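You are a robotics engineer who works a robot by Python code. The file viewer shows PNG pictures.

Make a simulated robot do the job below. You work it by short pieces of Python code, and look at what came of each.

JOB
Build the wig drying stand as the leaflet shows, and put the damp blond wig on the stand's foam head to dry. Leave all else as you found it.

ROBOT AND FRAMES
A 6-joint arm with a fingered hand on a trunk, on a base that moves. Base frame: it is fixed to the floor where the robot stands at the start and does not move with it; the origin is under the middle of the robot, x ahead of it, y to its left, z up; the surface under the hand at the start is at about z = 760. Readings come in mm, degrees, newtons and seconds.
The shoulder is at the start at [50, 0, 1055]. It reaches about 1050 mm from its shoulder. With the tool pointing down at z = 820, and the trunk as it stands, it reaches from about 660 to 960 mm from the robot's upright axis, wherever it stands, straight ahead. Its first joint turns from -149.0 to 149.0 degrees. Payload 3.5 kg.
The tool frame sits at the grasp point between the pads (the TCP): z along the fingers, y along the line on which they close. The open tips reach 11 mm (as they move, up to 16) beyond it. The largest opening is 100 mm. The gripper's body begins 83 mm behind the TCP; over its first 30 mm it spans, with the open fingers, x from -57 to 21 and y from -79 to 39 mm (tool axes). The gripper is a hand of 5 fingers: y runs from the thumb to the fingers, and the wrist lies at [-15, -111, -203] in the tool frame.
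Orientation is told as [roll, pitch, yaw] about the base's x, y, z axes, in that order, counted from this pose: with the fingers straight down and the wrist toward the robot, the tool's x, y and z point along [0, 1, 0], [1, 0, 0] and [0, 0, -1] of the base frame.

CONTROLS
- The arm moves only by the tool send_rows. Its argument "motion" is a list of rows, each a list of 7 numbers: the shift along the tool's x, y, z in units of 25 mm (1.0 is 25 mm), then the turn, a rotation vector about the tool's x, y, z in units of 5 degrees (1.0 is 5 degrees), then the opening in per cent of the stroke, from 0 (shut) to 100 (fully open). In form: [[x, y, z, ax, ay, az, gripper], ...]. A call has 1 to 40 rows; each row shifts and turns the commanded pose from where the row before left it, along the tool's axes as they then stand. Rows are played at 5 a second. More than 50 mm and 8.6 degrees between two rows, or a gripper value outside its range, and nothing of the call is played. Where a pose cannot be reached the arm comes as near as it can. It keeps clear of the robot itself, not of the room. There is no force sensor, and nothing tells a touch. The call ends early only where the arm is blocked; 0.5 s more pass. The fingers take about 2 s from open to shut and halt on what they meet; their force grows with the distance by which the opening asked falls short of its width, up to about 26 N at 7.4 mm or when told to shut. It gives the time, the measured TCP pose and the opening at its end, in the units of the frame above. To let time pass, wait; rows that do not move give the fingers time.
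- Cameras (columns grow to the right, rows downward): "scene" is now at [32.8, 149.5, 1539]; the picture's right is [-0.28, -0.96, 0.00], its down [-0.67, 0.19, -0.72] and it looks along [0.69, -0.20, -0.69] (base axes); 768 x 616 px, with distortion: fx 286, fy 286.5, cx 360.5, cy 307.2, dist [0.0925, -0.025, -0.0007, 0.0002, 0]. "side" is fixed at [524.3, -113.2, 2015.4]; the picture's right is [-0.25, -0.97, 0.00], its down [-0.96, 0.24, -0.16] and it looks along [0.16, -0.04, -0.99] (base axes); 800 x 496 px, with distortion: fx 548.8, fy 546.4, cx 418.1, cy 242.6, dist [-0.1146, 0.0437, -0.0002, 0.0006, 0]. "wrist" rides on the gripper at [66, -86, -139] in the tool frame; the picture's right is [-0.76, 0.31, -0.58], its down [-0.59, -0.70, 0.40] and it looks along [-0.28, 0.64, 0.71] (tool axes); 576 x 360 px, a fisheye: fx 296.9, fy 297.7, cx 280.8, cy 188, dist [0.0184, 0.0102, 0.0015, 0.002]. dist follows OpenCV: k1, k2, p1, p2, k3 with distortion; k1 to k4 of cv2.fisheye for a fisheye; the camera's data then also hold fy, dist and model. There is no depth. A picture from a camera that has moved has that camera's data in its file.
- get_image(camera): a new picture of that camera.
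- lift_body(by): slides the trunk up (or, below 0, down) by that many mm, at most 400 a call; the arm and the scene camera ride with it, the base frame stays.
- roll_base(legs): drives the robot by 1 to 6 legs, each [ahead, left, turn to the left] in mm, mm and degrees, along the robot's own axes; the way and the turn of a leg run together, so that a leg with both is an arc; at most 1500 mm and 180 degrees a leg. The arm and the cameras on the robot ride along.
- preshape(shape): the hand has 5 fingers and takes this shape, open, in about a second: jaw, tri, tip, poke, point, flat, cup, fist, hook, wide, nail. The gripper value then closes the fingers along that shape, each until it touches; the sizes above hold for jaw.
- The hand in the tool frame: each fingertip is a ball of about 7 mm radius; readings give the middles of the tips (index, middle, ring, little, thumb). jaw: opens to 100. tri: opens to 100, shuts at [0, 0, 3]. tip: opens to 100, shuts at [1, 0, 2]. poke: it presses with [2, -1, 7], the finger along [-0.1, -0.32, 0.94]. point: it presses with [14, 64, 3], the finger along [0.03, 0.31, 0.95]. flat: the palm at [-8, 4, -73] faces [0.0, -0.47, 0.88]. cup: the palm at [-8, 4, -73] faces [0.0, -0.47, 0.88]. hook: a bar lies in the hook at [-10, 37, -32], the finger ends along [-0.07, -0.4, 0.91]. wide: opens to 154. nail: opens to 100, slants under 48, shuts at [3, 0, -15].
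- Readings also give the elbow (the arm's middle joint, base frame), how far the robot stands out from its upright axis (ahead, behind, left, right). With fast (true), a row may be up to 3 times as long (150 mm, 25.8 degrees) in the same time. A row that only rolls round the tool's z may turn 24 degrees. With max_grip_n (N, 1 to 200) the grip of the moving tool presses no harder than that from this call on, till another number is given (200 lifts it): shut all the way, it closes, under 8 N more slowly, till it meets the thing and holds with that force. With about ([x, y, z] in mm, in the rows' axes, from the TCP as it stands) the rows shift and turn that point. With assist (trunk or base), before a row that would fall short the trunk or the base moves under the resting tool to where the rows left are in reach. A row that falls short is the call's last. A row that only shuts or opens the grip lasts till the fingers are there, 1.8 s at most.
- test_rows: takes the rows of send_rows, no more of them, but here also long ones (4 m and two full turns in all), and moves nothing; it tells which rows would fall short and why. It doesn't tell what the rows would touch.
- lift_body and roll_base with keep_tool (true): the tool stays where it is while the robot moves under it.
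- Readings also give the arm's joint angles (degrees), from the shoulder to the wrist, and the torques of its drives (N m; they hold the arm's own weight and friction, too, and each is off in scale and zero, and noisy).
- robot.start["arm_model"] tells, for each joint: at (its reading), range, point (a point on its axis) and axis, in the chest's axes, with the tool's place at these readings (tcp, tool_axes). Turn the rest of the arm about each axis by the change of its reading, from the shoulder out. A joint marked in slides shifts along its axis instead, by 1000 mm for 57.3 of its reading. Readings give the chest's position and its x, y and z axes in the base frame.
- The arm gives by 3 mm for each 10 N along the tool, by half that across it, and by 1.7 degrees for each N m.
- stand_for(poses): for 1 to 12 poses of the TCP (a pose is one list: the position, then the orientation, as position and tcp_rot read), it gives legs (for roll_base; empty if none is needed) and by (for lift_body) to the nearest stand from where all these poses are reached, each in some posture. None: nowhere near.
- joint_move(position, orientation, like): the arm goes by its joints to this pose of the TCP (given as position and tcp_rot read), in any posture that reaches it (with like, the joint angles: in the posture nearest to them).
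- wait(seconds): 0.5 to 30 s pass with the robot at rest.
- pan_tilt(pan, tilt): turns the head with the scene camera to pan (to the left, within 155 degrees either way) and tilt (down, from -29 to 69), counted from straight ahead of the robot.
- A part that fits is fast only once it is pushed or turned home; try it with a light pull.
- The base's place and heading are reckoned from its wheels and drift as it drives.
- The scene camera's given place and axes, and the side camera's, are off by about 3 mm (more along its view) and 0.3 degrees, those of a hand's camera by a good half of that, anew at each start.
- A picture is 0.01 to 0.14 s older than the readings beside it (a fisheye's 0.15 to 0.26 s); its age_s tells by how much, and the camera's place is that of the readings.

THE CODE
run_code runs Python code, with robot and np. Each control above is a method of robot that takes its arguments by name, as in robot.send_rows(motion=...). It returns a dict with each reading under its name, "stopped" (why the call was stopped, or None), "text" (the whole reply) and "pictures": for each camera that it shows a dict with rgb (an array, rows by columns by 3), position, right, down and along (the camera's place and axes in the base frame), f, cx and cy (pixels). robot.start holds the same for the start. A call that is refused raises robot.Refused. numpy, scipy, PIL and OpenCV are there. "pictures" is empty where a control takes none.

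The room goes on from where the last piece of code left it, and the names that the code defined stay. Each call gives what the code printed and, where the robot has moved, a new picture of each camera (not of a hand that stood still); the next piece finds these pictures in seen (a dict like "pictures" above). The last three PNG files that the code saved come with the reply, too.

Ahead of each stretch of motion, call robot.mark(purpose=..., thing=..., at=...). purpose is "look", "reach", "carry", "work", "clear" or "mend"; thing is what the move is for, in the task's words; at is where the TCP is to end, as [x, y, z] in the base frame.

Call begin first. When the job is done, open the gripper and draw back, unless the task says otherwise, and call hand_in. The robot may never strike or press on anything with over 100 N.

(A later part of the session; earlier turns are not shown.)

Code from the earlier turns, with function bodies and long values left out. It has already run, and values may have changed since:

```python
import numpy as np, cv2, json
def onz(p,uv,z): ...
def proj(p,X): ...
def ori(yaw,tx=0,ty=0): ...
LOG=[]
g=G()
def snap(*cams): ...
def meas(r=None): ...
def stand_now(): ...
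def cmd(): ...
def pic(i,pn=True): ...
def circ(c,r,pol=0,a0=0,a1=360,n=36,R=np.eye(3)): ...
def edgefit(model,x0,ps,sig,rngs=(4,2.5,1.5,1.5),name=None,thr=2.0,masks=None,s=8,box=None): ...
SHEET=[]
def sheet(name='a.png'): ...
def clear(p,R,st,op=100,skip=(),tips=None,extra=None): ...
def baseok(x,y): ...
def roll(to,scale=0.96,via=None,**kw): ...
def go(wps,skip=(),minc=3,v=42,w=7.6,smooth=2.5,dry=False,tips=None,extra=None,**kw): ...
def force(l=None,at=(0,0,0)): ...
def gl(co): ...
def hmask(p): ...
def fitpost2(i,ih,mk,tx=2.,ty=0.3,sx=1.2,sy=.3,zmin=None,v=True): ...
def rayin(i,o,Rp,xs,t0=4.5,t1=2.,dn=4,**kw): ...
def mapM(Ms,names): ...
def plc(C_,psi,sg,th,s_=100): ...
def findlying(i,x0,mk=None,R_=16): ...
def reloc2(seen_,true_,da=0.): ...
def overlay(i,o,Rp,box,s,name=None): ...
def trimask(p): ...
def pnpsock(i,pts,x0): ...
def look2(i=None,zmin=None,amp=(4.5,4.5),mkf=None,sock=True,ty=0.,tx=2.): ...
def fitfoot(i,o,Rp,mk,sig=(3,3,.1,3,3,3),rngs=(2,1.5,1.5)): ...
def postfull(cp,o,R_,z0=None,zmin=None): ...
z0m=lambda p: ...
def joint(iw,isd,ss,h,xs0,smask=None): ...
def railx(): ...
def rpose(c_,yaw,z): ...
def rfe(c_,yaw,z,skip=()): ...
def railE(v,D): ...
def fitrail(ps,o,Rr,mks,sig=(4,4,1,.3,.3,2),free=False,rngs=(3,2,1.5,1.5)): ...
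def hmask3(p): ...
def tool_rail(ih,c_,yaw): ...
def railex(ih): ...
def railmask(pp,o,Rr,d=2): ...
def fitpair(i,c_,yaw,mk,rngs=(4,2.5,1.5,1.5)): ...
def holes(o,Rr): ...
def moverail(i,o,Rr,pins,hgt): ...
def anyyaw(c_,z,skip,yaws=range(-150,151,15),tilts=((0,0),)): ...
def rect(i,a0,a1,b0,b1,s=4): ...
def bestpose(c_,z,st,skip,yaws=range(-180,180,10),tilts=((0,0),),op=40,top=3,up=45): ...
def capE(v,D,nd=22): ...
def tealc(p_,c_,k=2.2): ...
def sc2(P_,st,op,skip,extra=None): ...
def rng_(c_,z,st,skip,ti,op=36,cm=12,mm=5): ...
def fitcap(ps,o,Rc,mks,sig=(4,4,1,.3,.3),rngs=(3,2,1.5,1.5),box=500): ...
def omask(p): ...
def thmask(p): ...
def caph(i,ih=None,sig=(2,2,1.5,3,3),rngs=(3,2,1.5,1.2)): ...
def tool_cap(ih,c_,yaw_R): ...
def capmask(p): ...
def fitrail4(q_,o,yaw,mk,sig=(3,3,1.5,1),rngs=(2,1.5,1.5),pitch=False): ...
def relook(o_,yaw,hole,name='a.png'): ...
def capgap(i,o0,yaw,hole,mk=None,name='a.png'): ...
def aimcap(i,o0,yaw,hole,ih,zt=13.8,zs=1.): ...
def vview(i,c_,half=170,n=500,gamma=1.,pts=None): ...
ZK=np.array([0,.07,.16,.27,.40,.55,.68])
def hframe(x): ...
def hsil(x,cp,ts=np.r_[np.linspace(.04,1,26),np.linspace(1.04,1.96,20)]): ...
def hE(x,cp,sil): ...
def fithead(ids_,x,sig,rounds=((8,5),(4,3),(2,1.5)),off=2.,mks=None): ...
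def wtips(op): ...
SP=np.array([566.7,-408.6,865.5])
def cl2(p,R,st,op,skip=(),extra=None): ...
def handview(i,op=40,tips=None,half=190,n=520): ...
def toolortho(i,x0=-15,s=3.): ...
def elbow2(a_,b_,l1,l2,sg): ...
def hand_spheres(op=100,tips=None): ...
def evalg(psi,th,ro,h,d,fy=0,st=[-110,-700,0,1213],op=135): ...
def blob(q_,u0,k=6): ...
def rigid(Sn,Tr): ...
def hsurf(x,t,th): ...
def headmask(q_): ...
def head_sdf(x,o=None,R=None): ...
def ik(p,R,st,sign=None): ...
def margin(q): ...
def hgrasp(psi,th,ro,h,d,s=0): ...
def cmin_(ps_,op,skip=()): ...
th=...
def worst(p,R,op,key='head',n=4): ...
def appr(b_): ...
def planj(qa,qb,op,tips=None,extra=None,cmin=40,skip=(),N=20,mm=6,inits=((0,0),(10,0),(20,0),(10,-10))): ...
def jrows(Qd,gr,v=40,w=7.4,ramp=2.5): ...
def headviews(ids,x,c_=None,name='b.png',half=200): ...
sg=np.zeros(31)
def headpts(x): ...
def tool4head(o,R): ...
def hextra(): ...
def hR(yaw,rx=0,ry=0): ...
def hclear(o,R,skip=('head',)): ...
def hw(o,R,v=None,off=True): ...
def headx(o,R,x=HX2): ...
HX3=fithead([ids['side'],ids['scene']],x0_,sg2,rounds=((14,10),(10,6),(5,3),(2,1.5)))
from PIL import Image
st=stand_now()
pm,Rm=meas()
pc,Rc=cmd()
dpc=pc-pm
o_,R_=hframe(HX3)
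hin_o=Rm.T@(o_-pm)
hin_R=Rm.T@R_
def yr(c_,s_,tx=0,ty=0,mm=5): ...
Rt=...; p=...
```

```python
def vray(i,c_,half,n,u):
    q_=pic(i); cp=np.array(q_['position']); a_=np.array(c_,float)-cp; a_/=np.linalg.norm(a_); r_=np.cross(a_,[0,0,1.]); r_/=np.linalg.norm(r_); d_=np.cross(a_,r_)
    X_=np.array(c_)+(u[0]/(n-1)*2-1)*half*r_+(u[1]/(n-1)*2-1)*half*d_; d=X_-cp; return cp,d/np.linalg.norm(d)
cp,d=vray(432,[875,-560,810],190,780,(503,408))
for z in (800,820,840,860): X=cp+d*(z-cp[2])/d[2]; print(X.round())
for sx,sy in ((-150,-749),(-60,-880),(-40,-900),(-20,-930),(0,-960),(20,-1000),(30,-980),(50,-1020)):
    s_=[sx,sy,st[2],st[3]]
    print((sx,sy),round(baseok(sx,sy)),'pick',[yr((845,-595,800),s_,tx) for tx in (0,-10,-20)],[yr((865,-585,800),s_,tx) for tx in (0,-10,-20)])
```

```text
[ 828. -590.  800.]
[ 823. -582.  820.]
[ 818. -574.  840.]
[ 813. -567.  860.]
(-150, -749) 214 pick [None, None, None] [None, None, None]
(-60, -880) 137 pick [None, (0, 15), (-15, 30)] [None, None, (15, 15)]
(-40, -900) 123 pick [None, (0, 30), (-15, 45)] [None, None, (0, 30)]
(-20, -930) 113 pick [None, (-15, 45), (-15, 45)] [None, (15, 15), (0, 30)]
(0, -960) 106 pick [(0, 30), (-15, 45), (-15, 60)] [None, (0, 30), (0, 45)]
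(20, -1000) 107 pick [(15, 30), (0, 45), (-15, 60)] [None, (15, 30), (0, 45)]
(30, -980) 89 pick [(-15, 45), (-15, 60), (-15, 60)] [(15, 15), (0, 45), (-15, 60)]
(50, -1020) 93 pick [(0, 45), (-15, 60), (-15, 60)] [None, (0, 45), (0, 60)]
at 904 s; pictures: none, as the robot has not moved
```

```python
W2=[hw((722,-690,945),hR(-21,3,-8),20),hw((702,-672,982),hR(-18),20)]
tr=go(W2,skip=('head',),dry=True,tips=wtips(100),extra=hextra(),w=4)
for p,R,_ in tr: 
    o=p-dpc+R@hin_o; print(o.round(),{k:v for k,v in hclear(o,R@hin_R,skip=('head','table')).items() if v<50},ik(p,R,st)[0].round())
pE,RE=tr[-1][:2]
for s in np.linspace(0,1,6):
    s_=[st[0]+s*(15-st[0]),st[1]+s*(-975-st[1]),st[2],st[3]]; q=ik(pE,RE,s_)[0]; print(np.round(s_[:2]),round(baseok(*s_[:2])),q.round(),round(margin(q)),{k:round(v) for k,v in clear(pE,RE,s_,95,('head',),wtips(100),hextra()).items() if v<70})
```

```text
rows 9 margin 14.4 jump 23 qmin [ -6.  64.   0.   2.  27.  12. -27.] qmax [ -4.  78.   0.   6. 107.  27.  61.] {'leaflet2': 43, 'postBR': 33, 'railR': 24, 'boxes2': 69, 'capBR': 24}
[ 737. -693.  910.] {'leaflet2': 43, 'postBR': 36, 'railR': 27, 'capBR': 37} [-4. 64.  0.  6. 27. 27. 61.]
[ 734. -692.  918.] {'leaflet2': 47, 'postBR': 35, 'railR': 25, 'capBR': 34} [-4. 66.  0.  5. 30. 25. 57.]
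[ 728. -691.  931.] {'postBR': 35, 'railR': 25, 'capBR': 30} [-4. 68.  0.  4. 37. 21. 48.]
[ 722. -688.  945.] {'postBR': 32, 'railR': 32, 'capBR': 25} [-4. 71.  0.  4. 49. 17. 35.]
[ 715. -683.  958.] {'postBR': 36, 'railR': 42, 'capBR': 23} [-5. 73.  0.  3. 65. 14. 17.]
[ 708. -677.  971.] {'postBR': 44, 'capBR': 30} [-5. 76.  0.  3. 87. 12. -6.]
[ 703. -673.  979.] {'capBR': 37} [ -6.  77.   0.   3. 102.  12. -22.]
[ 702. -672.  982.] {'capBR': 40} [ -6.  78.   0.   2. 107.  12. -27.]
[ 702. -672.  982.] {'capBR': 40} [ -6.  78.   0.   2. 107.  12. -27.]
[ -82. -749.] 146 [ -6.  78.   0.   2. 107.  12. -27.] 14 {'postBR': 55, 'railR': 67, 'capBR': 42}
[ -63. -794.] 127 [-11.  78.   0.   2. 102.  17. -21.] 11 {'postBR': 55, 'railR': 67, 'capBR': 42}
[ -43. -839.] 113 [-17.  77.   0.   1. 100.  23. -18.] 8 {'postBR': 55, 'railR': 67, 'capBR': 42}
[ -24. -885.] 103 [-23.  77.   0.   1.  99.  28. -15.] 7 {'postBR': 55, 'railR': 67, 'capBR': 42}
[  -4. -930.] 99 [-28.  77.   0.   1.  99.  34. -14.] 8 {'postBR': 55, 'railR': 67, 'capBR': 42}
[  15. -975.] 100 [-34.  78.   0.   2.  99.  39. -12.] 10 {'postBR': 55, 'railR': 67, 'capBR': 42}
at 904 s; pictures: none, as the robot has not moved
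```

```python
W2=[hw((730,-695,990),hR(-21,3,-9),22)]
tr=go(W2,skip=('head',),dry=True,tips=wtips(100),extra=hextra(),w=4)
pE,RE=tr[-1][:2]; mm_=[]
for s in np.linspace(0,1,6):
    s_=[st[0]+s*(15-st[0]),st[1]+s*(-975-st[1]),st[2],st[3]]; q=ik(pE,RE,s_)[0]; mm_.append(margin(q)); print(np.round(s_[:2]),round(baseok(*s_[:2])),q.round(),round(margin(q)),{k:round(v) for k,v in clear(pE,RE,s_,95,('head',),wtips(100),hextra()).items() if v<90})
assert min(mm_)>10
robot.mark(purpose='carry',thing='foam head',at=[568,-416,931])
r=go(W2,skip=('head',),tips=wtips(100),extra=hextra(),w=4)
ids=snap('side','scene')
pm,Rm=meas(); xh=headx(pm+Rm@hin_o,Rm@hin_R); print(xh[:6].round(1))
HX4=fithead([ids['side'],ids['scene']],xh,sg,rounds=((10,6),(5,3),(2,1.5))); headviews(ids,HX4)
```

```text
rows 8 margin 19.9 jump 10 qmin [-4. 64.  0.  3. 27. 14. 26.] qmax [-4. 75.  0.  6. 58. 28. 62.] {'leaflet2': 43, 'postBR': 37, 'railR': 27, 'boxes2': 70, 'capBR': 36}
[ -82. -749.] 146 [-4. 75.  0.  3. 58. 14. 26.] 20 {'leaflet2': 74, 'postBR': 71, 'railR': 76, 'capBR': 57}
[ -63. -794.] 127 [-9. 75.  0.  3. 66. 19. 19.] 15 {'leaflet2': 74, 'postBR': 71, 'railR': 76, 'capBR': 57}
[ -43. -839.] 113 [-14.  74.   0.   2.  72.  24.  14.] 12 {'leaflet2': 74, 'postBR': 71, 'railR': 76, 'capBR': 57}
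[ -24. -885.] 103 [-20.  74.   0.   2.  76.  29.  11.] 11 {'leaflet2': 74, 'postBR': 71, 'railR': 76, 'capBR': 57}
[  -4. -930.] 99 [-26.  74.   0.   2.  79.  35.   9.] 11 {'leaflet2': 74, 'postBR': 71, 'railR': 76, 'capBR': 57}
[  15. -975.] 100 [-31.  74.   0.   2.  82.  40.   7.] 13 {'leaflet2': 74, 'postBR': 71, 'railR': 76, 'capBR': 57}
rows 8 margin 19.9 jump 10 qmin [-4. 64.  0.  3. 27. 14. 26.] qmax [-4. 75.  0.  6. 58. 28. 62.] {'leaflet2': 43, 'postBR': 37, 'railR': 27, 'boxes2': 70, 'capBR': 36}
t 905.9 at [ 716.  -705.6 1053.3] err [-3.2 -0.6 -2.6] rerr [-0.01  0.2   0.09] w 89.5 F [ 5.4  0.1 -2.2] t6 0.1
pics {'side': 435, 'scene': 436}
[ 727.9 -694.6  989.3    3.    -8.8  -20.9]
[ 731.19 -693.19  984.58    3.52   -8.19  -19.7   105.04   32.63  273.25    1.     46.54   42.24   47.77   66.79   80.81   87.86   87.71   46.33   46.2
   43.43   51.65   64.08   72.93   74.51   -6.23   -5.6     0.83   11.11   10.19    5.15    0.27] rms 0.52 n 226 
 sd [1.5 1.5 0.9 0.1 0.1 0.6] 
 off [-0.  -1.5  0.   1.5]
at 906 s; pictures: scene, wrist, side, b.png
```

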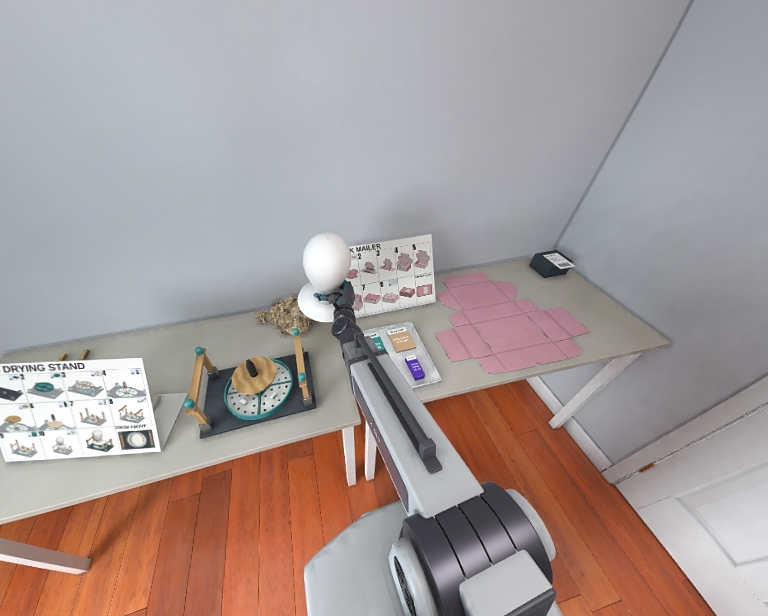

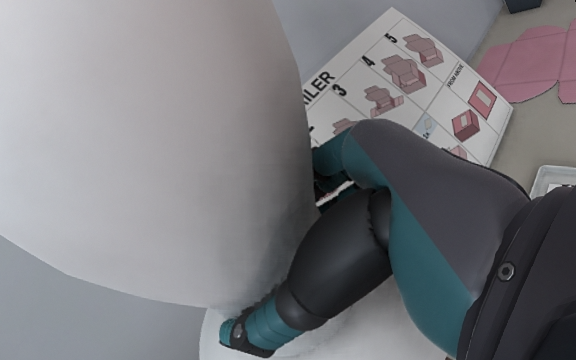

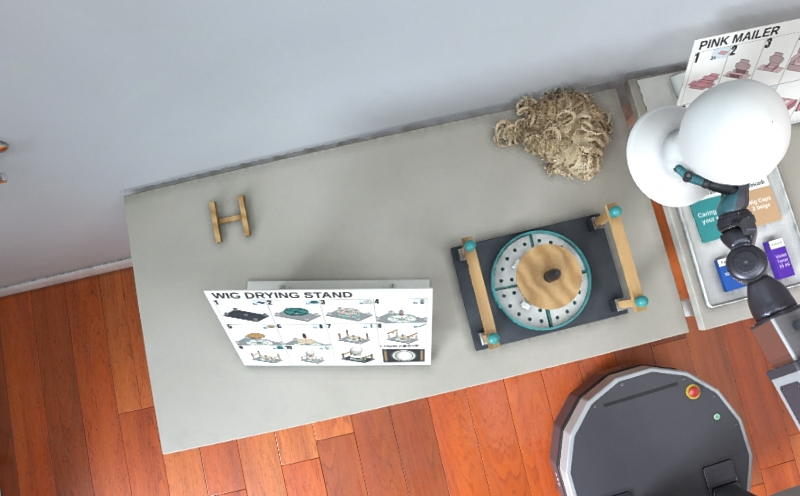

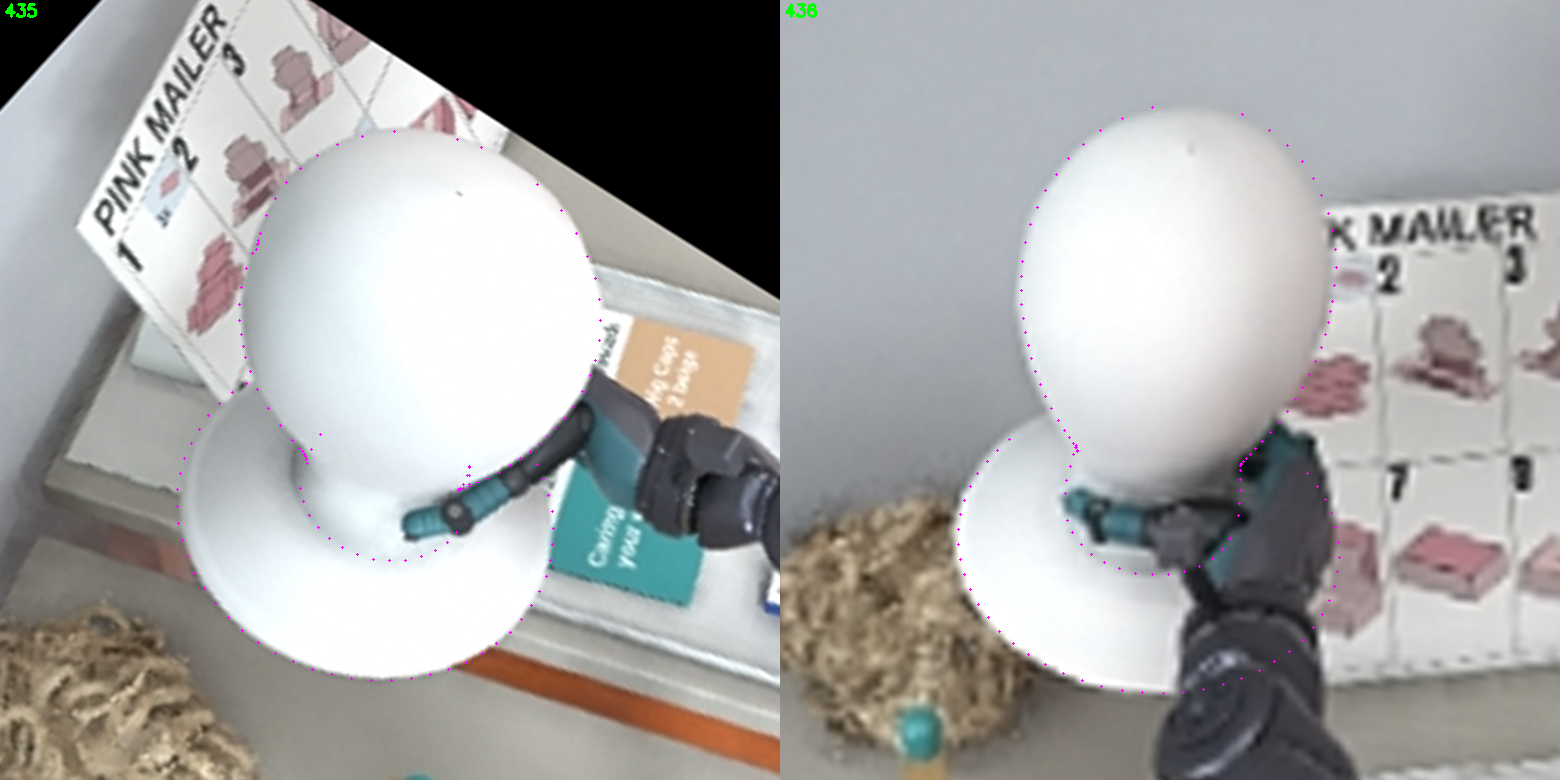

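```python
o4,R4=hframe(HX4); ho4=Rm.T@(o4-pm); hR4=Rm.T@R4
print(hin_o.round(1),ho4.round(1)); print('tcp in head frame',(R4.T@(pm-o4)).round(1)); print(g.last['fingertips'])
hs0=head_sdf(HX3,np.zeros(3),np.eye(3))
for tp in g.last['fingertips']:
    L=hR4.T@(np.array(tp)-ho4); print(L.round(0), hs0(L[None]).round(1))
for z in (40,50,60,70,80,90):
    t=(z-HX3[7])/(HX3[7]+ZK[-1]*(HX3[8]-HX3[7])-HX3[7]); S=hsurf(HX3,np.array([t,t,t]),np.array([0,np.pi/2,np.pi])); c0=np.array([(S[0,0]+S[2,0])/2,0,z]); print(z,'a',((S[0,0]-S[2,0])/2).round(1),'b',S[1,1].round(1),'centre in tool',(ho4+hR4@c0).round(1))
w_=snap('wrist')
A_=[cv2.resize(pic(i)['rgb'][90:360,150:450],None,fx=2.5,fy=2.5,interpolation=cv2.INTER_CUBIC) for i in (434,w_['wrist'])]
Image.fromarray(np.hstack(A_)).save('c.png')
for l in LOG[-4:]: print(l['time_s'],l['gripper_width'],l['fingertips'])
```

```text
[-59.6  -6.6  27.7] [-63.5  -6.4  32.1]
tcp in head frame [-2.2 -9.4 70.8]
[[5.4, 49.4, 1.1], [-11.3, 46.7, 3.9], [-26.8, 41.9, 0.3], [-43.1, 42.8, -15.9], [1.4, -57.7, 1.9]]
[ 37. -39.  77.] [4.2]
[ 34. -40.  60.] [10.]
[ 25. -44.  47.] [8.2]
[ 12. -60.  37.] [9.5]
[-45.  29.  70.] [8.1]
40 a 44.1 b 46.6 centre in tool [-27.2 -10.   14.7]
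50 a 42.2 b 46.1 centre in tool [-17.6  -9.2  11.7]
60 a 43.2 b 44.5 centre in tool [-7.8 -7.2  9.7]
70 a 47.2 b 43.4 centre in tool [ 2.3 -4.1  8.6]
80 a 53.6 b 44.9 centre in tool [12.6 -0.5  7.9]
90 a 61.3 b 48.4 centre in tool [22.8  3.   7. ]
pics {'wrist': 437}
900.2 98.4 [[6.5, 52.0, 1.1], [-11.4, 48.4, 3.9], [-27.1, 46.4, -0.4], [-43.3, 46.1, -17.3], [-0.5, -58.5, 0.9]]
900.9 94.8 [[4.8, 51.4, 1.0], [-10.5, 47.8, 3.6], [-27.9, 45.3, -0.6], [-43.3, 46.1, -17.3], [-0.2, -57.7, 1.9]]
904.2 92.7 [[5.4, 49.4, 1.1], [-9.3, 46.1, 3.8], [-28.3, 41.8, -0.4], [-43.1, 42.8, -15.9], [-0.2, -57.7, 1.9]]
905.9 89.5 [[5.4, 49.4, 1.1], [-11.3, 46.7, 3.9], [-26.8, 41.9, 0.3], [-43.1, 42.8, -15.9], [1.4, -57.7, 1.9]]
at 906 s; pictures: c.png
```

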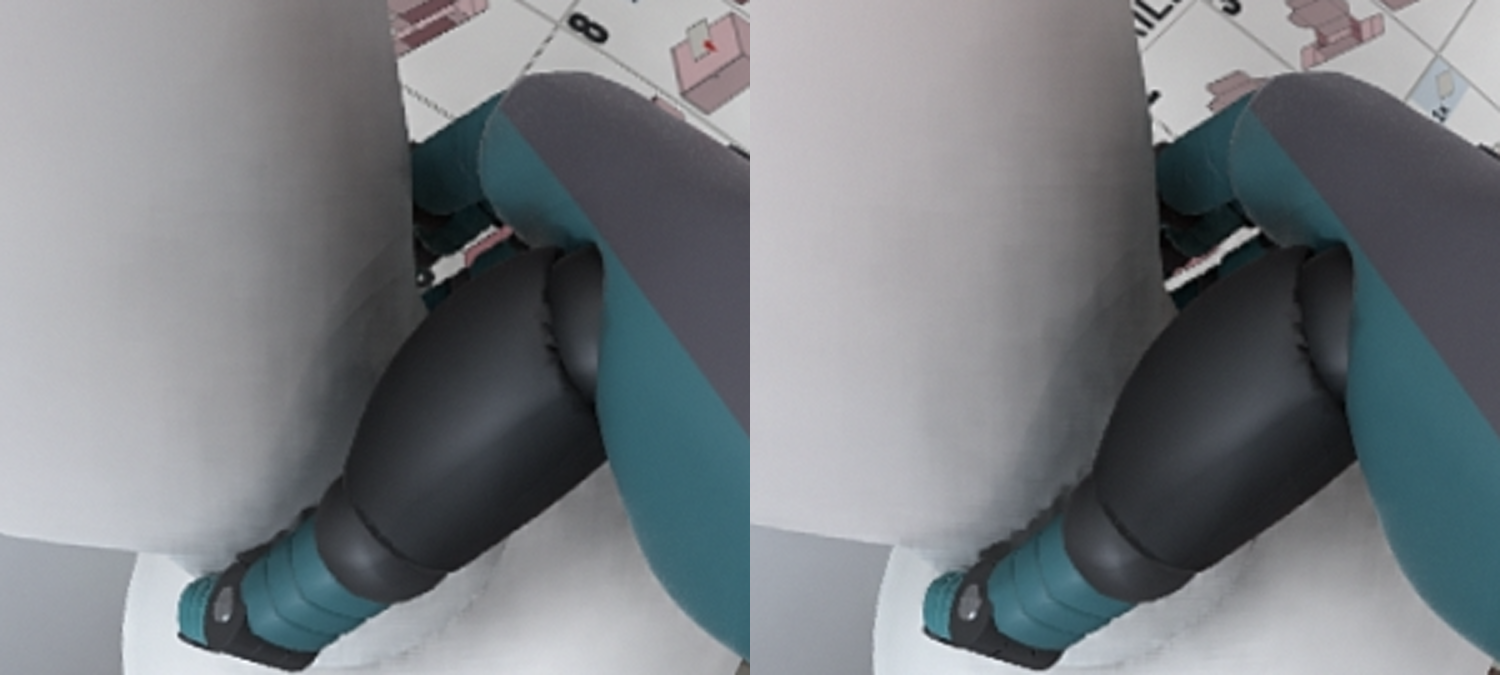

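```python
robot.mark(purpose='carry',thing='foam head',at=[568,-416,931])
pm0,Rm0=meas()
r=roll((15,-975),scale=0.985,keep_tool=True); print(r['text'][:300])
print(g.last['fingertips'],g.last['joint_angles'] if 'joint_angles' in g.last else g.last.keys())
ids=snap('side','scene','wrist')
```

```text
stand 18 [  12.8 -976.4    0.5 1213.1] None
t 911.4 at [ 717.2 -708.1 1054.4] err [0. 0. 0.] rerr [0. 0. 0.] w 89.9 F [-2.4 -0.7 -1.2] t6 0.08
time_s: 911.4
position: [737.5, -708.3, 1054.4]
tcp_rot: [79.1, -3.0, -57.3]
gripper_width: 89.9
shape: wide
fingertips: [[5.5, 48.7, 1.8], [-10.6, 46.5, 3.7], [-26.8, 41.6, 0.8], [-43.1, 42.8, -15.9], [-0.9, -56.7, 3.6]]
joint angles: [-31.3, 74.1, 0.0, 2.2, 81.6, 39.6, 7.8]
joint torques: [-0.3, 1
[[5.5, 48.7, 1.8], [-10.6, 46.5, 3.7], [-26.8, 41.6, 0.8], [-43.1, 42.8, -15.9], [-0.9, -56.7, 3.6]] dict_keys(['stopped', 'text', 'time_s', 'position', 'tcp_rot', 'gripper_width', 'shape', 'fingertips', 'joint angles', 'joint torques', 'elbow', 'trunk travel left (down, up)', 'robot x, y, heading', 'stands out', 'chest position', 'chest axes', 'head pan, tilt', 'pictures'])
pics {'side': 438, 'scene': 439, 'wrist': 440}
at 911 s; pictures: scene, wrist, side
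```

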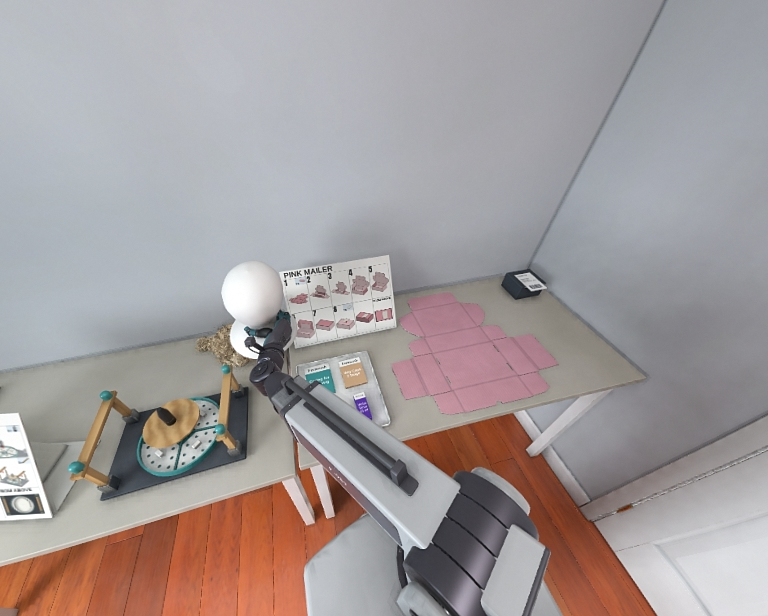

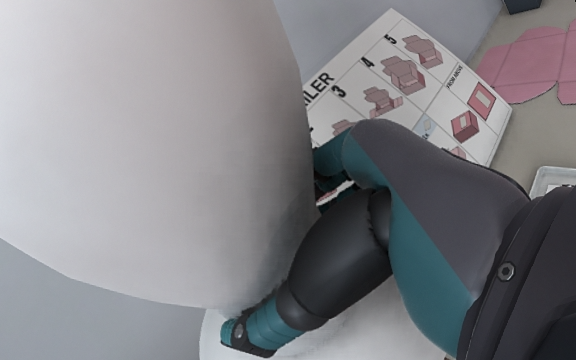

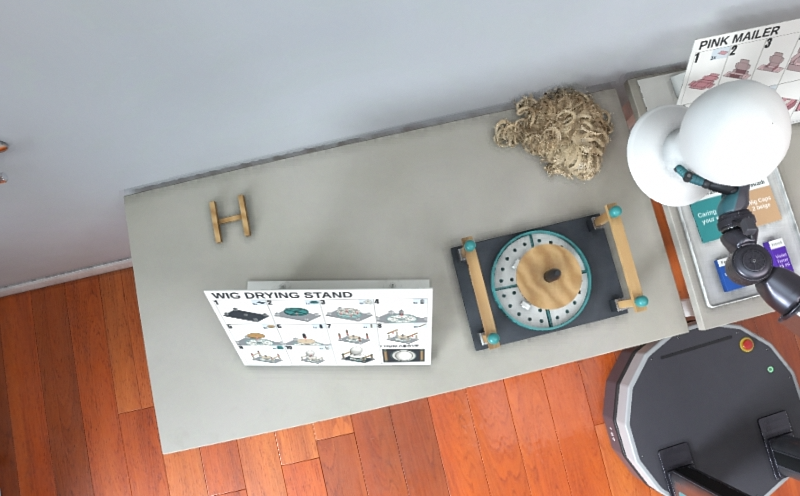

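```python
CAPS=np.array([(474,-250,930),(664,-254,930),(468.5,-562,930),(658,-563,930.)])
def capsee(i):
    q_=pic(i); out=[]
    for c_ in CAPS:
        u=proj(q_,c_[None])[0]; u=blob(q_,u,9); u=blob(q_,u,9); out.append(onz(q_,u,930))
    return np.array(out).reshape(4,-1)
for i in (436,435,438,439): S_=capsee(i); print(i,S_[:,:2].round(1).tolist()); rigid(S_,CAPS)
SHEET.clear()
th=np.radians(np.arange(0,360,10.)); ring=lambda r_,z_: np.c_[SP[0]+r_*np.cos(th),SP[1]+r_*np.sin(th),z_+0*th]
for i in (438,439): SHEET.append(vview(i,SP,220,780,1,np.r_[ring(70,865.5),ring(5.5,940)[::6],CAPS]))
sheet('b.png')
```

```text
Traceback (most recent call last):
  File "code476", line 7, in <module>
    for i in (436,435,438,439): S_=capsee(i); print(i,S_[:,:2].round(1).tolist()); rigid(S_,CAPS)
                                   ~~~~~~^^^
  File "code476", line 5, in capsee
    u=proj(q_,c_[None])[0]; u=blob(q_,u,9); u=blob(q_,u,9); out.append(onz(q_,u,930))
                              ~~~~^^^^^^^^
  File "code440", line 2, in blob
    y0,x0=int(u0[1])-k,int(u0[0])-k; sub=q_['rgb'][y0:y0+2*k+1,x0:x0+2*k+1].astype(float); w=np.clip((sub[...,1]-sub[...,0])/(sub[...,1]+sub[...,0]+10)-.08,0,.12); yy,xx=np.mgrid[:2*k+1,:2*k+1]; return np.array([(w*xx).sum()/w.sum()+x0,(w*yy).sum()/w.sum()+y0])
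              ~~^^^
IndexError: invalid index to scalar variable.
at 911 s; pictures: none, as the robot has not moved
```

```python
def capsee(i):
    q_=pic(i); out=[]
    for c_ in CAPS:
        u=np.ravel(proj(q_,c_[None])); u=blob(q_,u,9); u=blob(q_,u,9); out.append(np.ravel(onz(q_,u,930)))
    return np.array(out).reshape(4,-1)
for i in (436,435,438,439): S_=capsee(i); print(i,S_[:,:2].round(1).tolist()); rigid(S_,CAPS)
SHEET.clear()
th=np.radians(np.arange(0,360,10.)); ring=lambda r_,z_: np.c_[SP[0]+r_*np.cos(th),SP[1]+r_*np.sin(th),z_+0*th]
for i in (438,439): SHEET.append(vview(i,SP,220,780,1,np.r_[ring(70,865.5),ring(5.5,940)[::6],CAPS]))
sheet('b.png')
```

```text
436 [[471.8, -248.5], [660.9, -252.4], [467.3, -542.6], [654.2, -560.6]]
shift [ 2.6 -6.2] da 0.71 res [[-1.5, -5.9], [-2.4, -3.4], [3.2, 12.0], [0.7, -2.7]]
435 [[474.1, -251.5], [663.4, -254.6], [468.5, -559.0], [657.8, -562.6]]
shift [ 0.2 -0.3] da 0.07 res [[0.1, -1.9], [-0.6, -0.8], [0.3, 2.6], [0.1, 0.2]]
438 [[474.1, -251.3], [663.4, -254.7], [468.5, -559.0], [657.8, -562.6]]
shift [ 0.2 -0.4] da 0.08 res [[0.1, -1.8], [-0.6, -0.9], [0.4, 2.6], [0.1, 0.2]]
439 [[470.4, -253.6], [659.3, -256.4], [467.4, -558.0], [655.1, -563.9]]
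shift [3.1 0.7] da -0.13 res [[-0.2, -2.7], [-1.3, -1.9], [1.6, 4.9], [-0.2, -0.3]]
at 911 s; pictures: b.png
```

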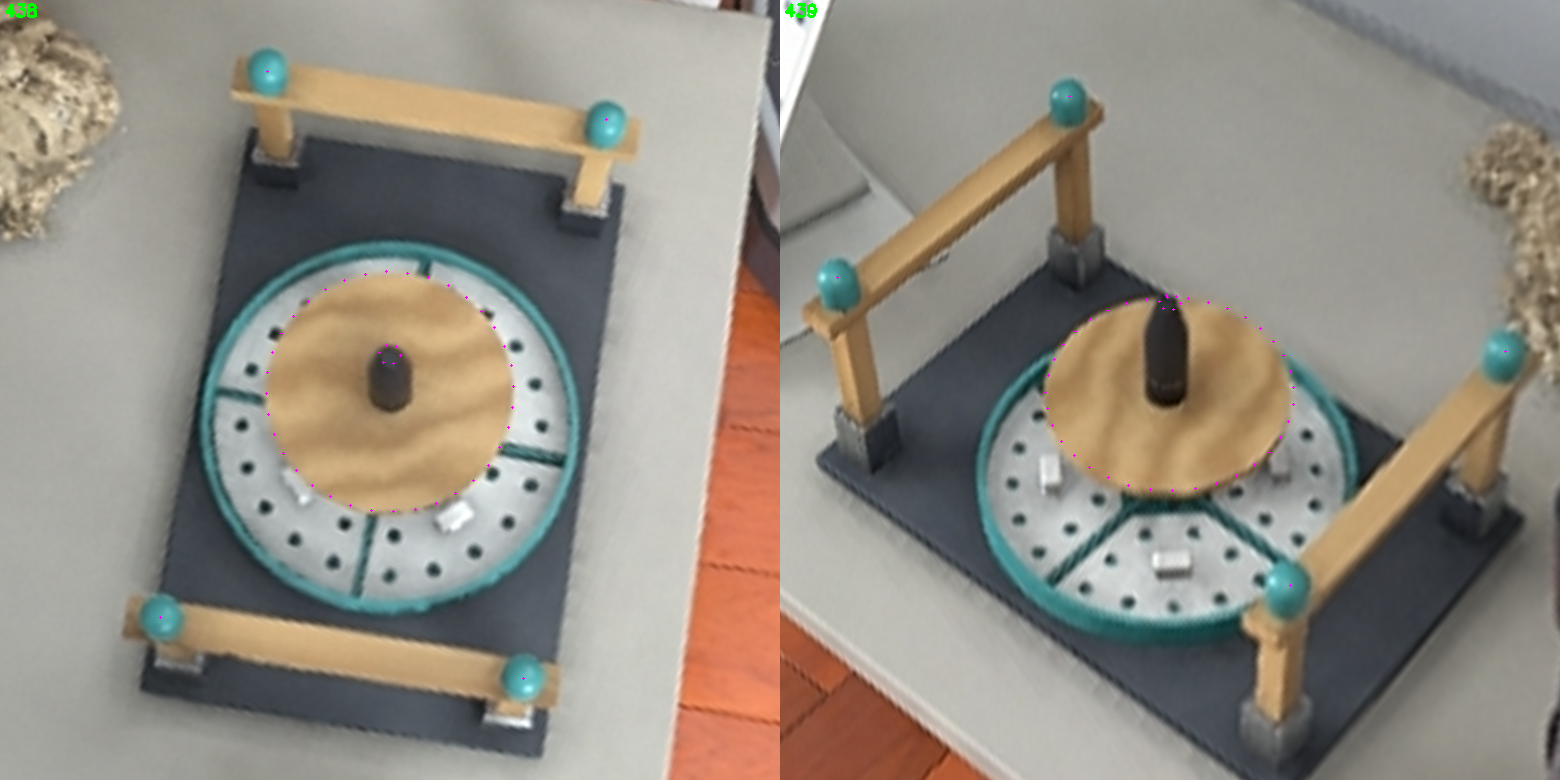

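```python
reloc2([0,0],[2,0.5]); st=stand_now()
ids2={'side':pic(438) and 438,'scene':439}
pm,Rm=meas(); xh=headx(pm+Rm@ho4,Rm@hR4); print(xh[:6].round(1))
HX5=fithead([438,439],xh,sg,rounds=((8,5),(4,3),(2,1.5)))
o5,R5=hframe(HX5); hin_o=Rm.T@(o5-pm); hin_R=Rm.T@R5; print(hin_o.round(1),(R5.T@(pm-o5)).round(1))
dpc=np.array([1.,0,2.])
W3=[hw((650,-560,988),hR(-9,1,-2),30),hw((575,-425,975),hR(-1.5),25),hw(SP+[0,0,90],hR(-1),14)]
tr=go(W3,skip=('head',),dry=True,tips=wtips(100),extra=hextra(),w=4)
for p,R,_ in tr: 
    o=p-dpc+R@hin_o; print(o.round(),{k:v for k,v in hclear(o,R@hin_R,skip=('head','table')).items() if v<50},ik(p,R,st)[0].round())
```

```text
corr [11.97 30.95 -2.4 ] stand [  14.8 -975.9    0.5 1213.1]
[ 734.6 -695.3  985.7    3.3   -8.4  -19.5]
[ 731.93 -694.87  984.37    3.57   -8.62  -19.64  105.04   32.63  273.25    1.     46.54   42.24   47.77   66.79   80.81   87.86   87.71   46.33   46.2
   43.43   51.65   64.08   72.93   74.51   -6.23   -5.6     0.83   11.11   10.19    5.15    0.27] rms 0.58 n 221 
 sd [1.5 1.4 0.7 0.1 0.1 0.5] 
 off [-0.6 -0.5  0.6  0.5]
[-65.1  -8.2  30.3] [ 0.8 -8.5 71.8]
rows 17 margin 11.6 jump 3 qmin [-59.  74.   0.   2.  82.  40. -12.] qmax [-32.  78.   0.   6.  99.  48.   7.] {'spk2': 41, 'postBR': 52, 'railR': 55, 'railL': 57, 'capFR': 59, 'capBL': 68, 'capFL': 70, 'capBR': 39}
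[ 728. -690.  983.] {'capBR': 48} [-32.  74.   0.   2.  82.  40.   7.]
[ 719. -674.  983.] {'capBR': 41} [-33.  75.   0.   2.  84.  40.   5.]
[ 704. -650.  984.] {'capBR': 40} [-36.  75.   0.   2.  86.  40.   2.]
[ 689. -624.  985.] {'capBR': 42} [-38.  76.   0.   2.  89.  41.  -1.]
[ 673. -599.  986.] {'capBR': 45} [-41.  77.   0.   2.  92.  41.  -5.]
[ 658. -574.  987.] {} [-43.  78.   0.   2.  94.  42.  -7.]
[ 645. -550.  987.] {} [-46.  78.   0.   3.  96.  42.  -9.]
[ 632. -528.  985.] {'capBR': 44} [-48.  78.   0.   3.  97.  43. -10.]
[ 620. -507.  983.] {'spk2': 43, 'capBR': 41} [-50.  78.   0.   3.  98.  44. -10.]
[ 608. -485.  981.] {'spk2': 41, 'capBR': 39} [-52.  78.   0.   4.  98.  45. -11.]
[ 597. -464.  979.] {'spk2': 39, 'capBR': 37} [-54.  78.   0.   4.  99.  46. -11.]
[ 585. -443.  976.] {'spk2': 39, 'capBR': 42} [-56.  78.   0.   5.  99.  47. -12.]
[ 576. -426.  971.] {'spk2': 45} [-57.  78.   0.   5.  99.  47. -11.]
[ 570. -415.  964.] {} [-58.  78.   0.   5.  99.  47. -11.]
[ 568. -410.  958.] {} [-58.  77.   0.   6.  99.  48. -10.]
[ 567. -409.  956.] {} [-59.  77.   0.   6.  98.  48. -10.]
[ 567. -409.  956.] {} [-59.  77.   0.   6.  98.  48. -10.]
at 911 s; pictures: none, as the robot has not moved
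```

```python
robot.mark(purpose='carry',thing='foam head',at=[568,-416,937])
r=go(W3,skip=('head',),tips=wtips(100),extra=hextra(),w=4); print(r['fingertips'])
ids=snap('side','scene','wrist')
pm,Rm=meas(); xh=headx(pm+Rm@hin_o,Rm@hin_R); print(xh[:6].round(1))
HX6=fithead([ids['side'],ids['scene']],xh,sg,rounds=((10,6),(5,3),(2,1.5))); headviews(ids,HX6)
```

```text
rows 17 margin 11.6 jump 3 qmin [-59.  74.   0.   2.  82.  40. -12.] qmax [-32.  78.   0.   6.  99.  48.   7.] {'spk2': 41, 'postBR': 52, 'railR': 55, 'railL': 57, 'capFR': 59, 'capBL': 68, 'capFL': 70, 'capBR': 39}
t 915.1 at [ 568.4 -417.6 1029.9] err [ 0.  -0.5  0.6] rerr [ 0.27 -0.21  0.06] w 89.6 F [ 0.6  0.4 -1.4] t6 0.1
[[6.0, 49.0, 1.5], [-11.8, 46.7, 4.1], [-26.5, 42.1, -0.1], [-43.1, 42.8, -15.9], [-0.9, -56.7, 3.6]]
pics {'side': 441, 'scene': 442, 'wrist': 443}
[ 568.  -408.8  958.1    0.3   -0.2   -0.9]
[ 571.33 -407.44  953.52   -0.8     0.12   -1.39  105.04   32.63  273.25    1.     46.54   42.24   47.77   66.79   80.81   87.86   87.71   46.33   46.2
   43.43   51.65   64.08   72.93   74.51   -6.23   -5.6     0.83   11.11   10.19    5.15    0.27] rms 0.46 n 187 
 sd [1.4 1.4 0.7 0.1 0.1 1. ] 
 off [-2.1 -2.8  2.1  2.8]
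at 915 s; pictures: scene, wrist, side, b.png
```

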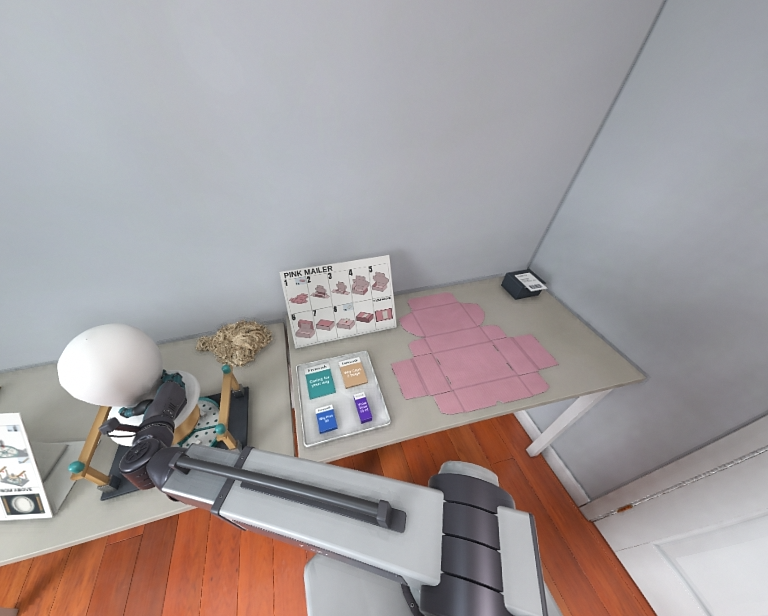

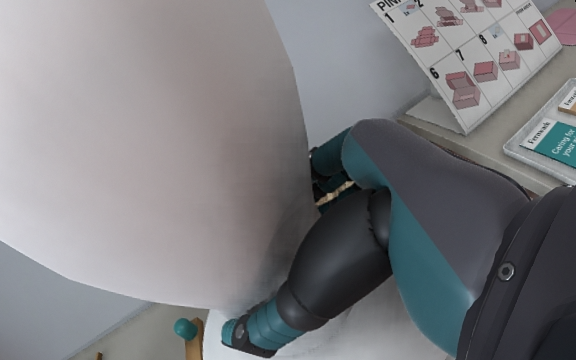

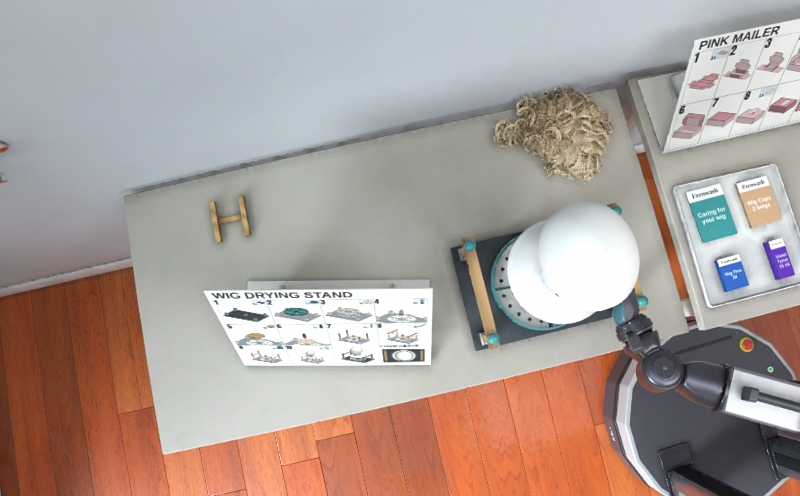

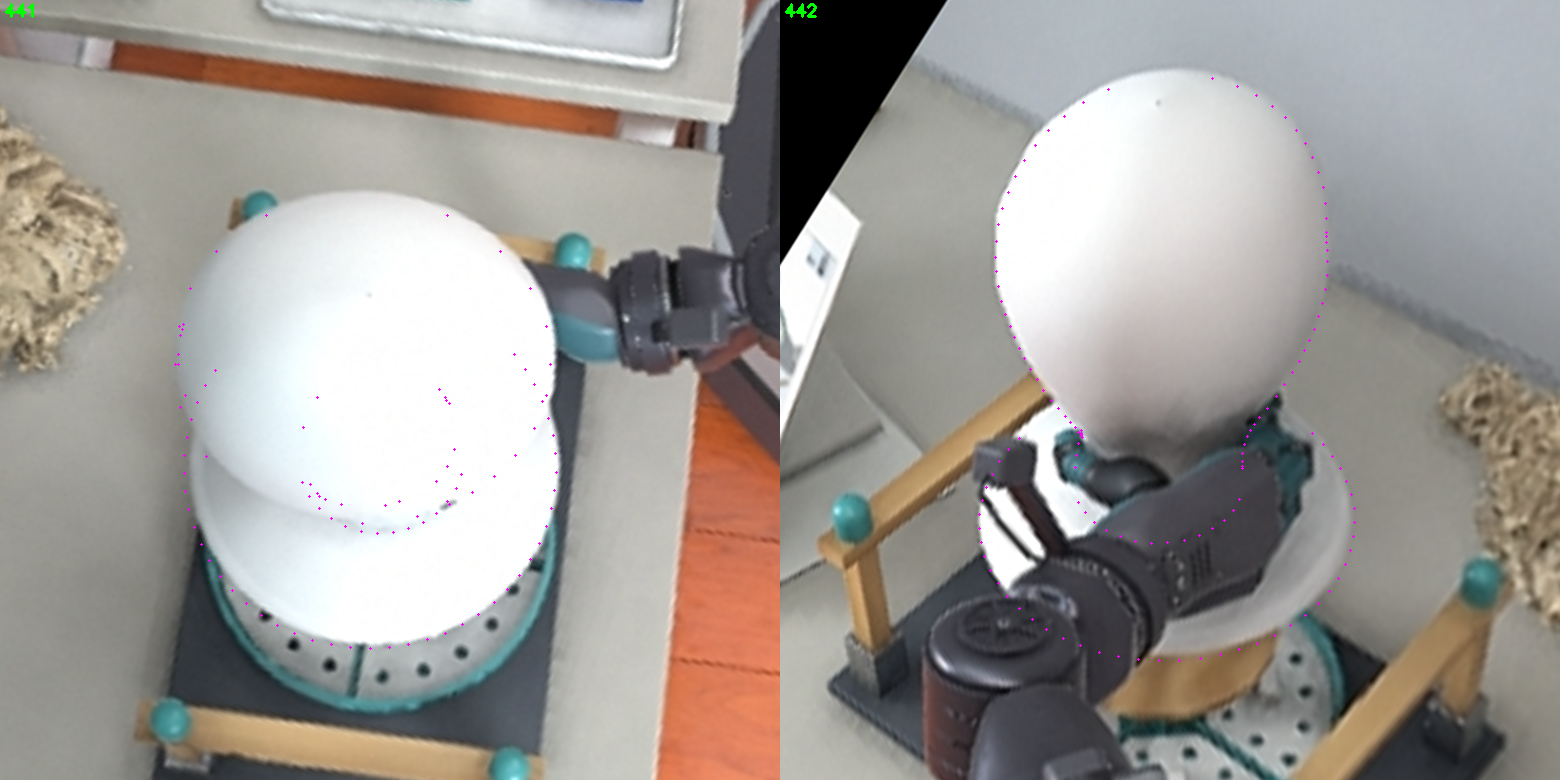

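```python
SHEET.clear()
for i in (438,439): SHEET.append(vview(i,SP+[0,0,35],80,780,1,np.r_[ring(70,865.5),ring(5.5,940)[::3],ring(11.7,865.5)[::2],ring(11.7,915)[::2]]))
sheet('b.png')
```

```text
at 915 s; pictures: b.png
```

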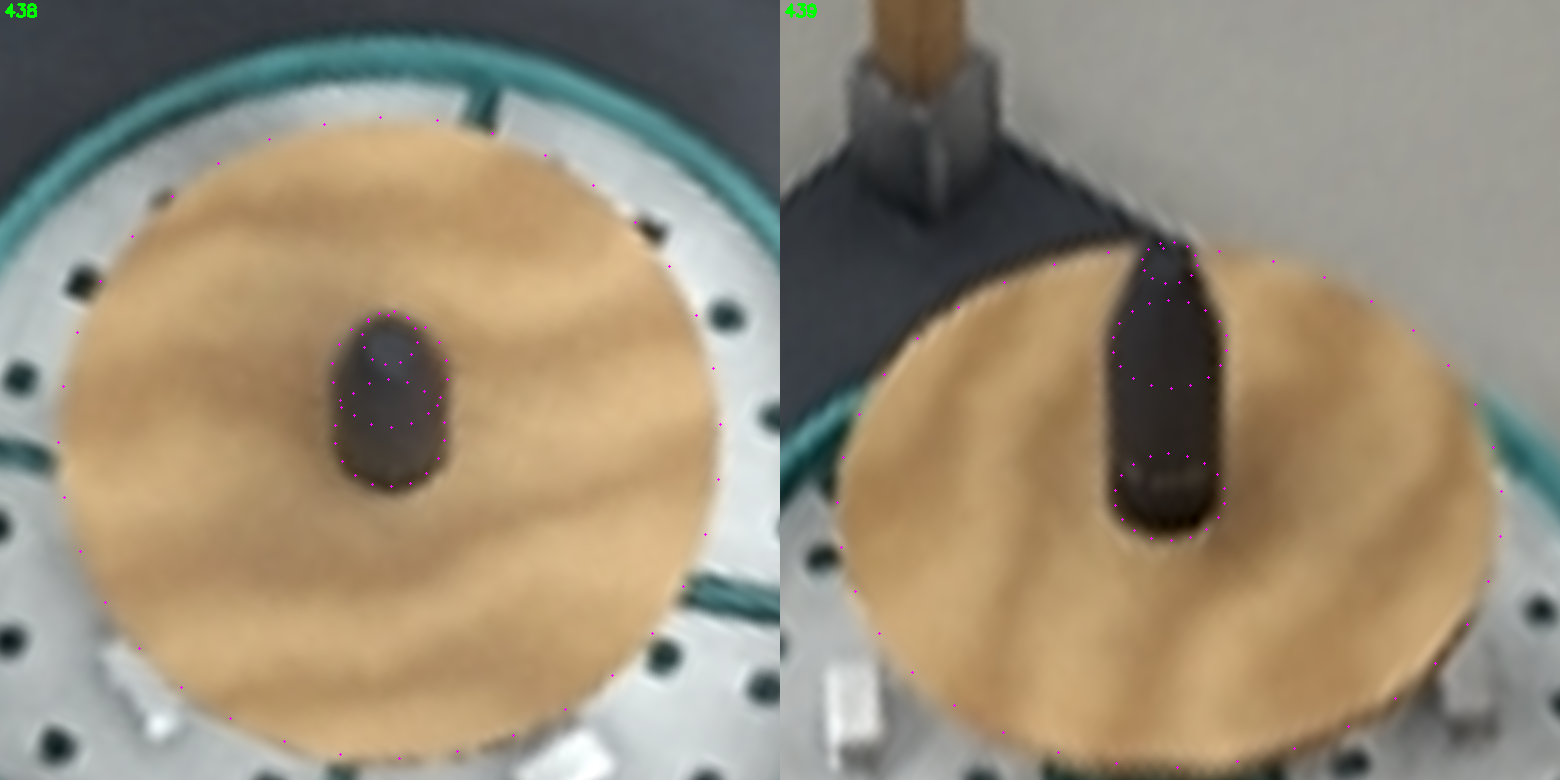

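```python
qa_,qb_=pic(439),pic(442)
print(np.round(qa_['position'],1),np.round(qb_['position'],1),np.round(qa_['along'],4),np.round(qb_['along'],4))
for c_ in CAPS[[0,3]]:
    out=[]
    for q_ in (qa_,qb_):
        u=np.ravel(proj(q_,c_[None])); u1=blob(q_,u,8); u1=blob(q_,u1,8); out.append((u.round(2),u1.round(2)))
    print(out)
qs_=[pic(441),dict(qa_,rgb=qb_['rgb'],id=442)]
def footfit(qs_,x,rngs=(4,2.5,1.5,1.5),fixz=False,arcs=((-40,200),(-100,-15))):
    def model(y,k):
        o,R=hframe(np.r_[y[:5],x[5]]); E=circ((0,0,1.5),y[5],0,*arcs[k],60)
        return np.c_[E[:,:3]@R.T+o,E[:,3:6]@R.T,E[:,6]]
    SHEET.clear(); y=edgefit(model,np.r_[x[:5],105],qs_,[8,8,.01 if fixz else 8,.3,.3,.5],rngs=rngs,masks=[headmask(q_) for q_ in qs_],thr=1.5,box=760); print(y.round(2),g.fit); sheet('b.png'); return y
yF=footfit(qs_,HX6,arcs=((10,190),(-115,-10)))
```

```text
[  46.4 -827.6 1696.7] [  45.6 -826.2 1696.6] [ 0.69 -0.19 -0.7 ] [ 0.69 -0.19 -0.7 ]
[(array([ 74.05, 466.61]), array([ 75.37, 466.9 ])), (array([ 74.48, 466.25]), array([ 75.62, 466.62]))]
[(array([225.12, 368.62]), array([225.23, 368.83])), (array([225.43, 368.45]), array([225.6 , 368.64]))]
[ 568.8  -408.17  957.7    -0.86    0.51  103.99] {'sd': array([0.13, 0.16, 0.59, 0.28, 0.47, 0.11]), 'n': 110, 'rms': 0.3701585365037832}
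at 915 s; pictures: b.png
```

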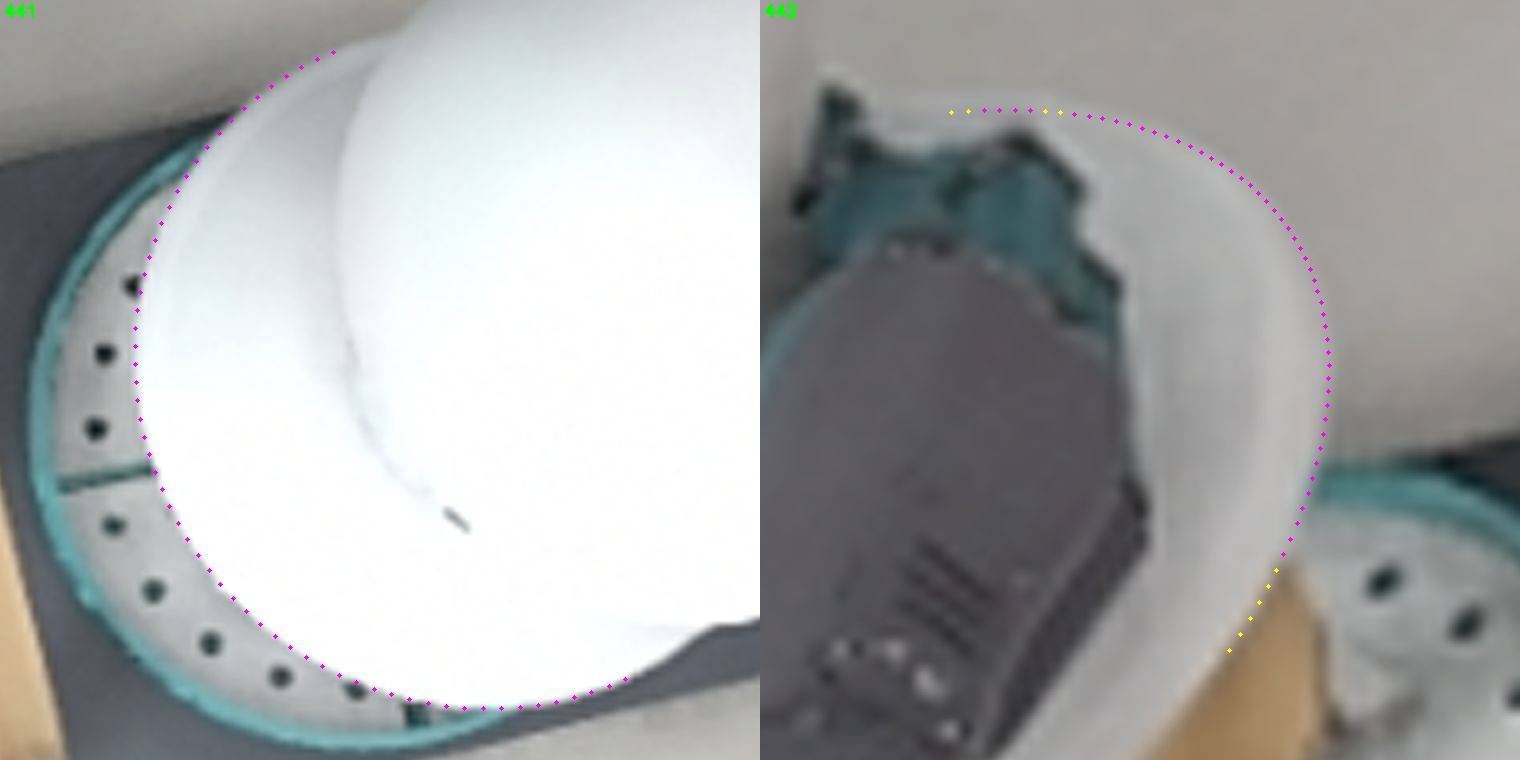

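```python
pm,Rm=meas(); pc,Rc=cmd()
oF=np.array([568.8,-408.2,957.5]); RF=hR(-1.2,-0.7,0.2)
hin_o=Rm.T@(oF-pm); hin_R=Rm.T@RF; dpc=pc-pm; dRc=Rc@Rm.T
def hw2(o,R,v):
    p,Rt=tool4head(o,R); return (p+dpc,dRc@Rt,0,v)
robot.mark(purpose='carry',thing='foam head',at=[566,-418,937])
F0=force(); print(F0)
r=go([hw2(SP+[0,0,80],hR(-1),8),hw2(SP+[0,0,60],hR(-1),6)],skip=('head','spk2','column'),tips=wtips(100),extra=hextra()); print(r['fingertips'])
ids=snap('side','scene','wrist')
pm,Rm=meas(); xh=headx(pm+Rm@hin_o,Rm@hin_R); print(xh[:6].round(1))
yF=footfit([pic(ids['side']),dict(qa_,rgb=pic(ids['scene'])['rgb'],id=ids['scene'])],xh,arcs=((10,190),(-115,-10)))
```

```text
(array([ 0.6,  0.4, -1.4]), array([-0.18,  0.45, -0.17,  0.03,  0.1 ]))
rows 9 margin 33.2 jump 1 qmin [-59.  74.   0.   6.  95.  47.  -9.] qmax [-58.  77.   0.   6.  98.  48.  -4.] {'postFL': 70, 'postBL': 70, 'postBR': 68, 'postFR': 69, 'railR': 38, 'railL': 41, 'capFR': 63, 'capBL': 66, 'capFL': 67, 'capBR': 64}
t 917.0 at [ 566.  -418.7  997.8] err [ 0.  -0.3  0.6] rerr [ 0.11  0.31 -0.14] w 89.6 F [ 0.8  0.8 -1.4] t6 0.09
[[6.0, 49.0, 1.5], [-11.8, 46.7, 4.1], [-26.5, 42.1, -0.1], [-43.1, 42.8, -15.9], [-0.9, -56.7, 3.6]]
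pics {'side': 444, 'scene': 445, 'wrist': 446}
[ 566.  -408.6  925.5   -0.2    0.5   -1.2]
[ 566.45 -409.32  925.44   -0.18    1.59  103.99] {'sd': array([0.15, 0.17, 0.61, 0.28, 0.68, 0.13]), 'n': 112, 'rms': 0.45727683803367536}
at 917 s; pictures: scene, wrist, side, b.png
```

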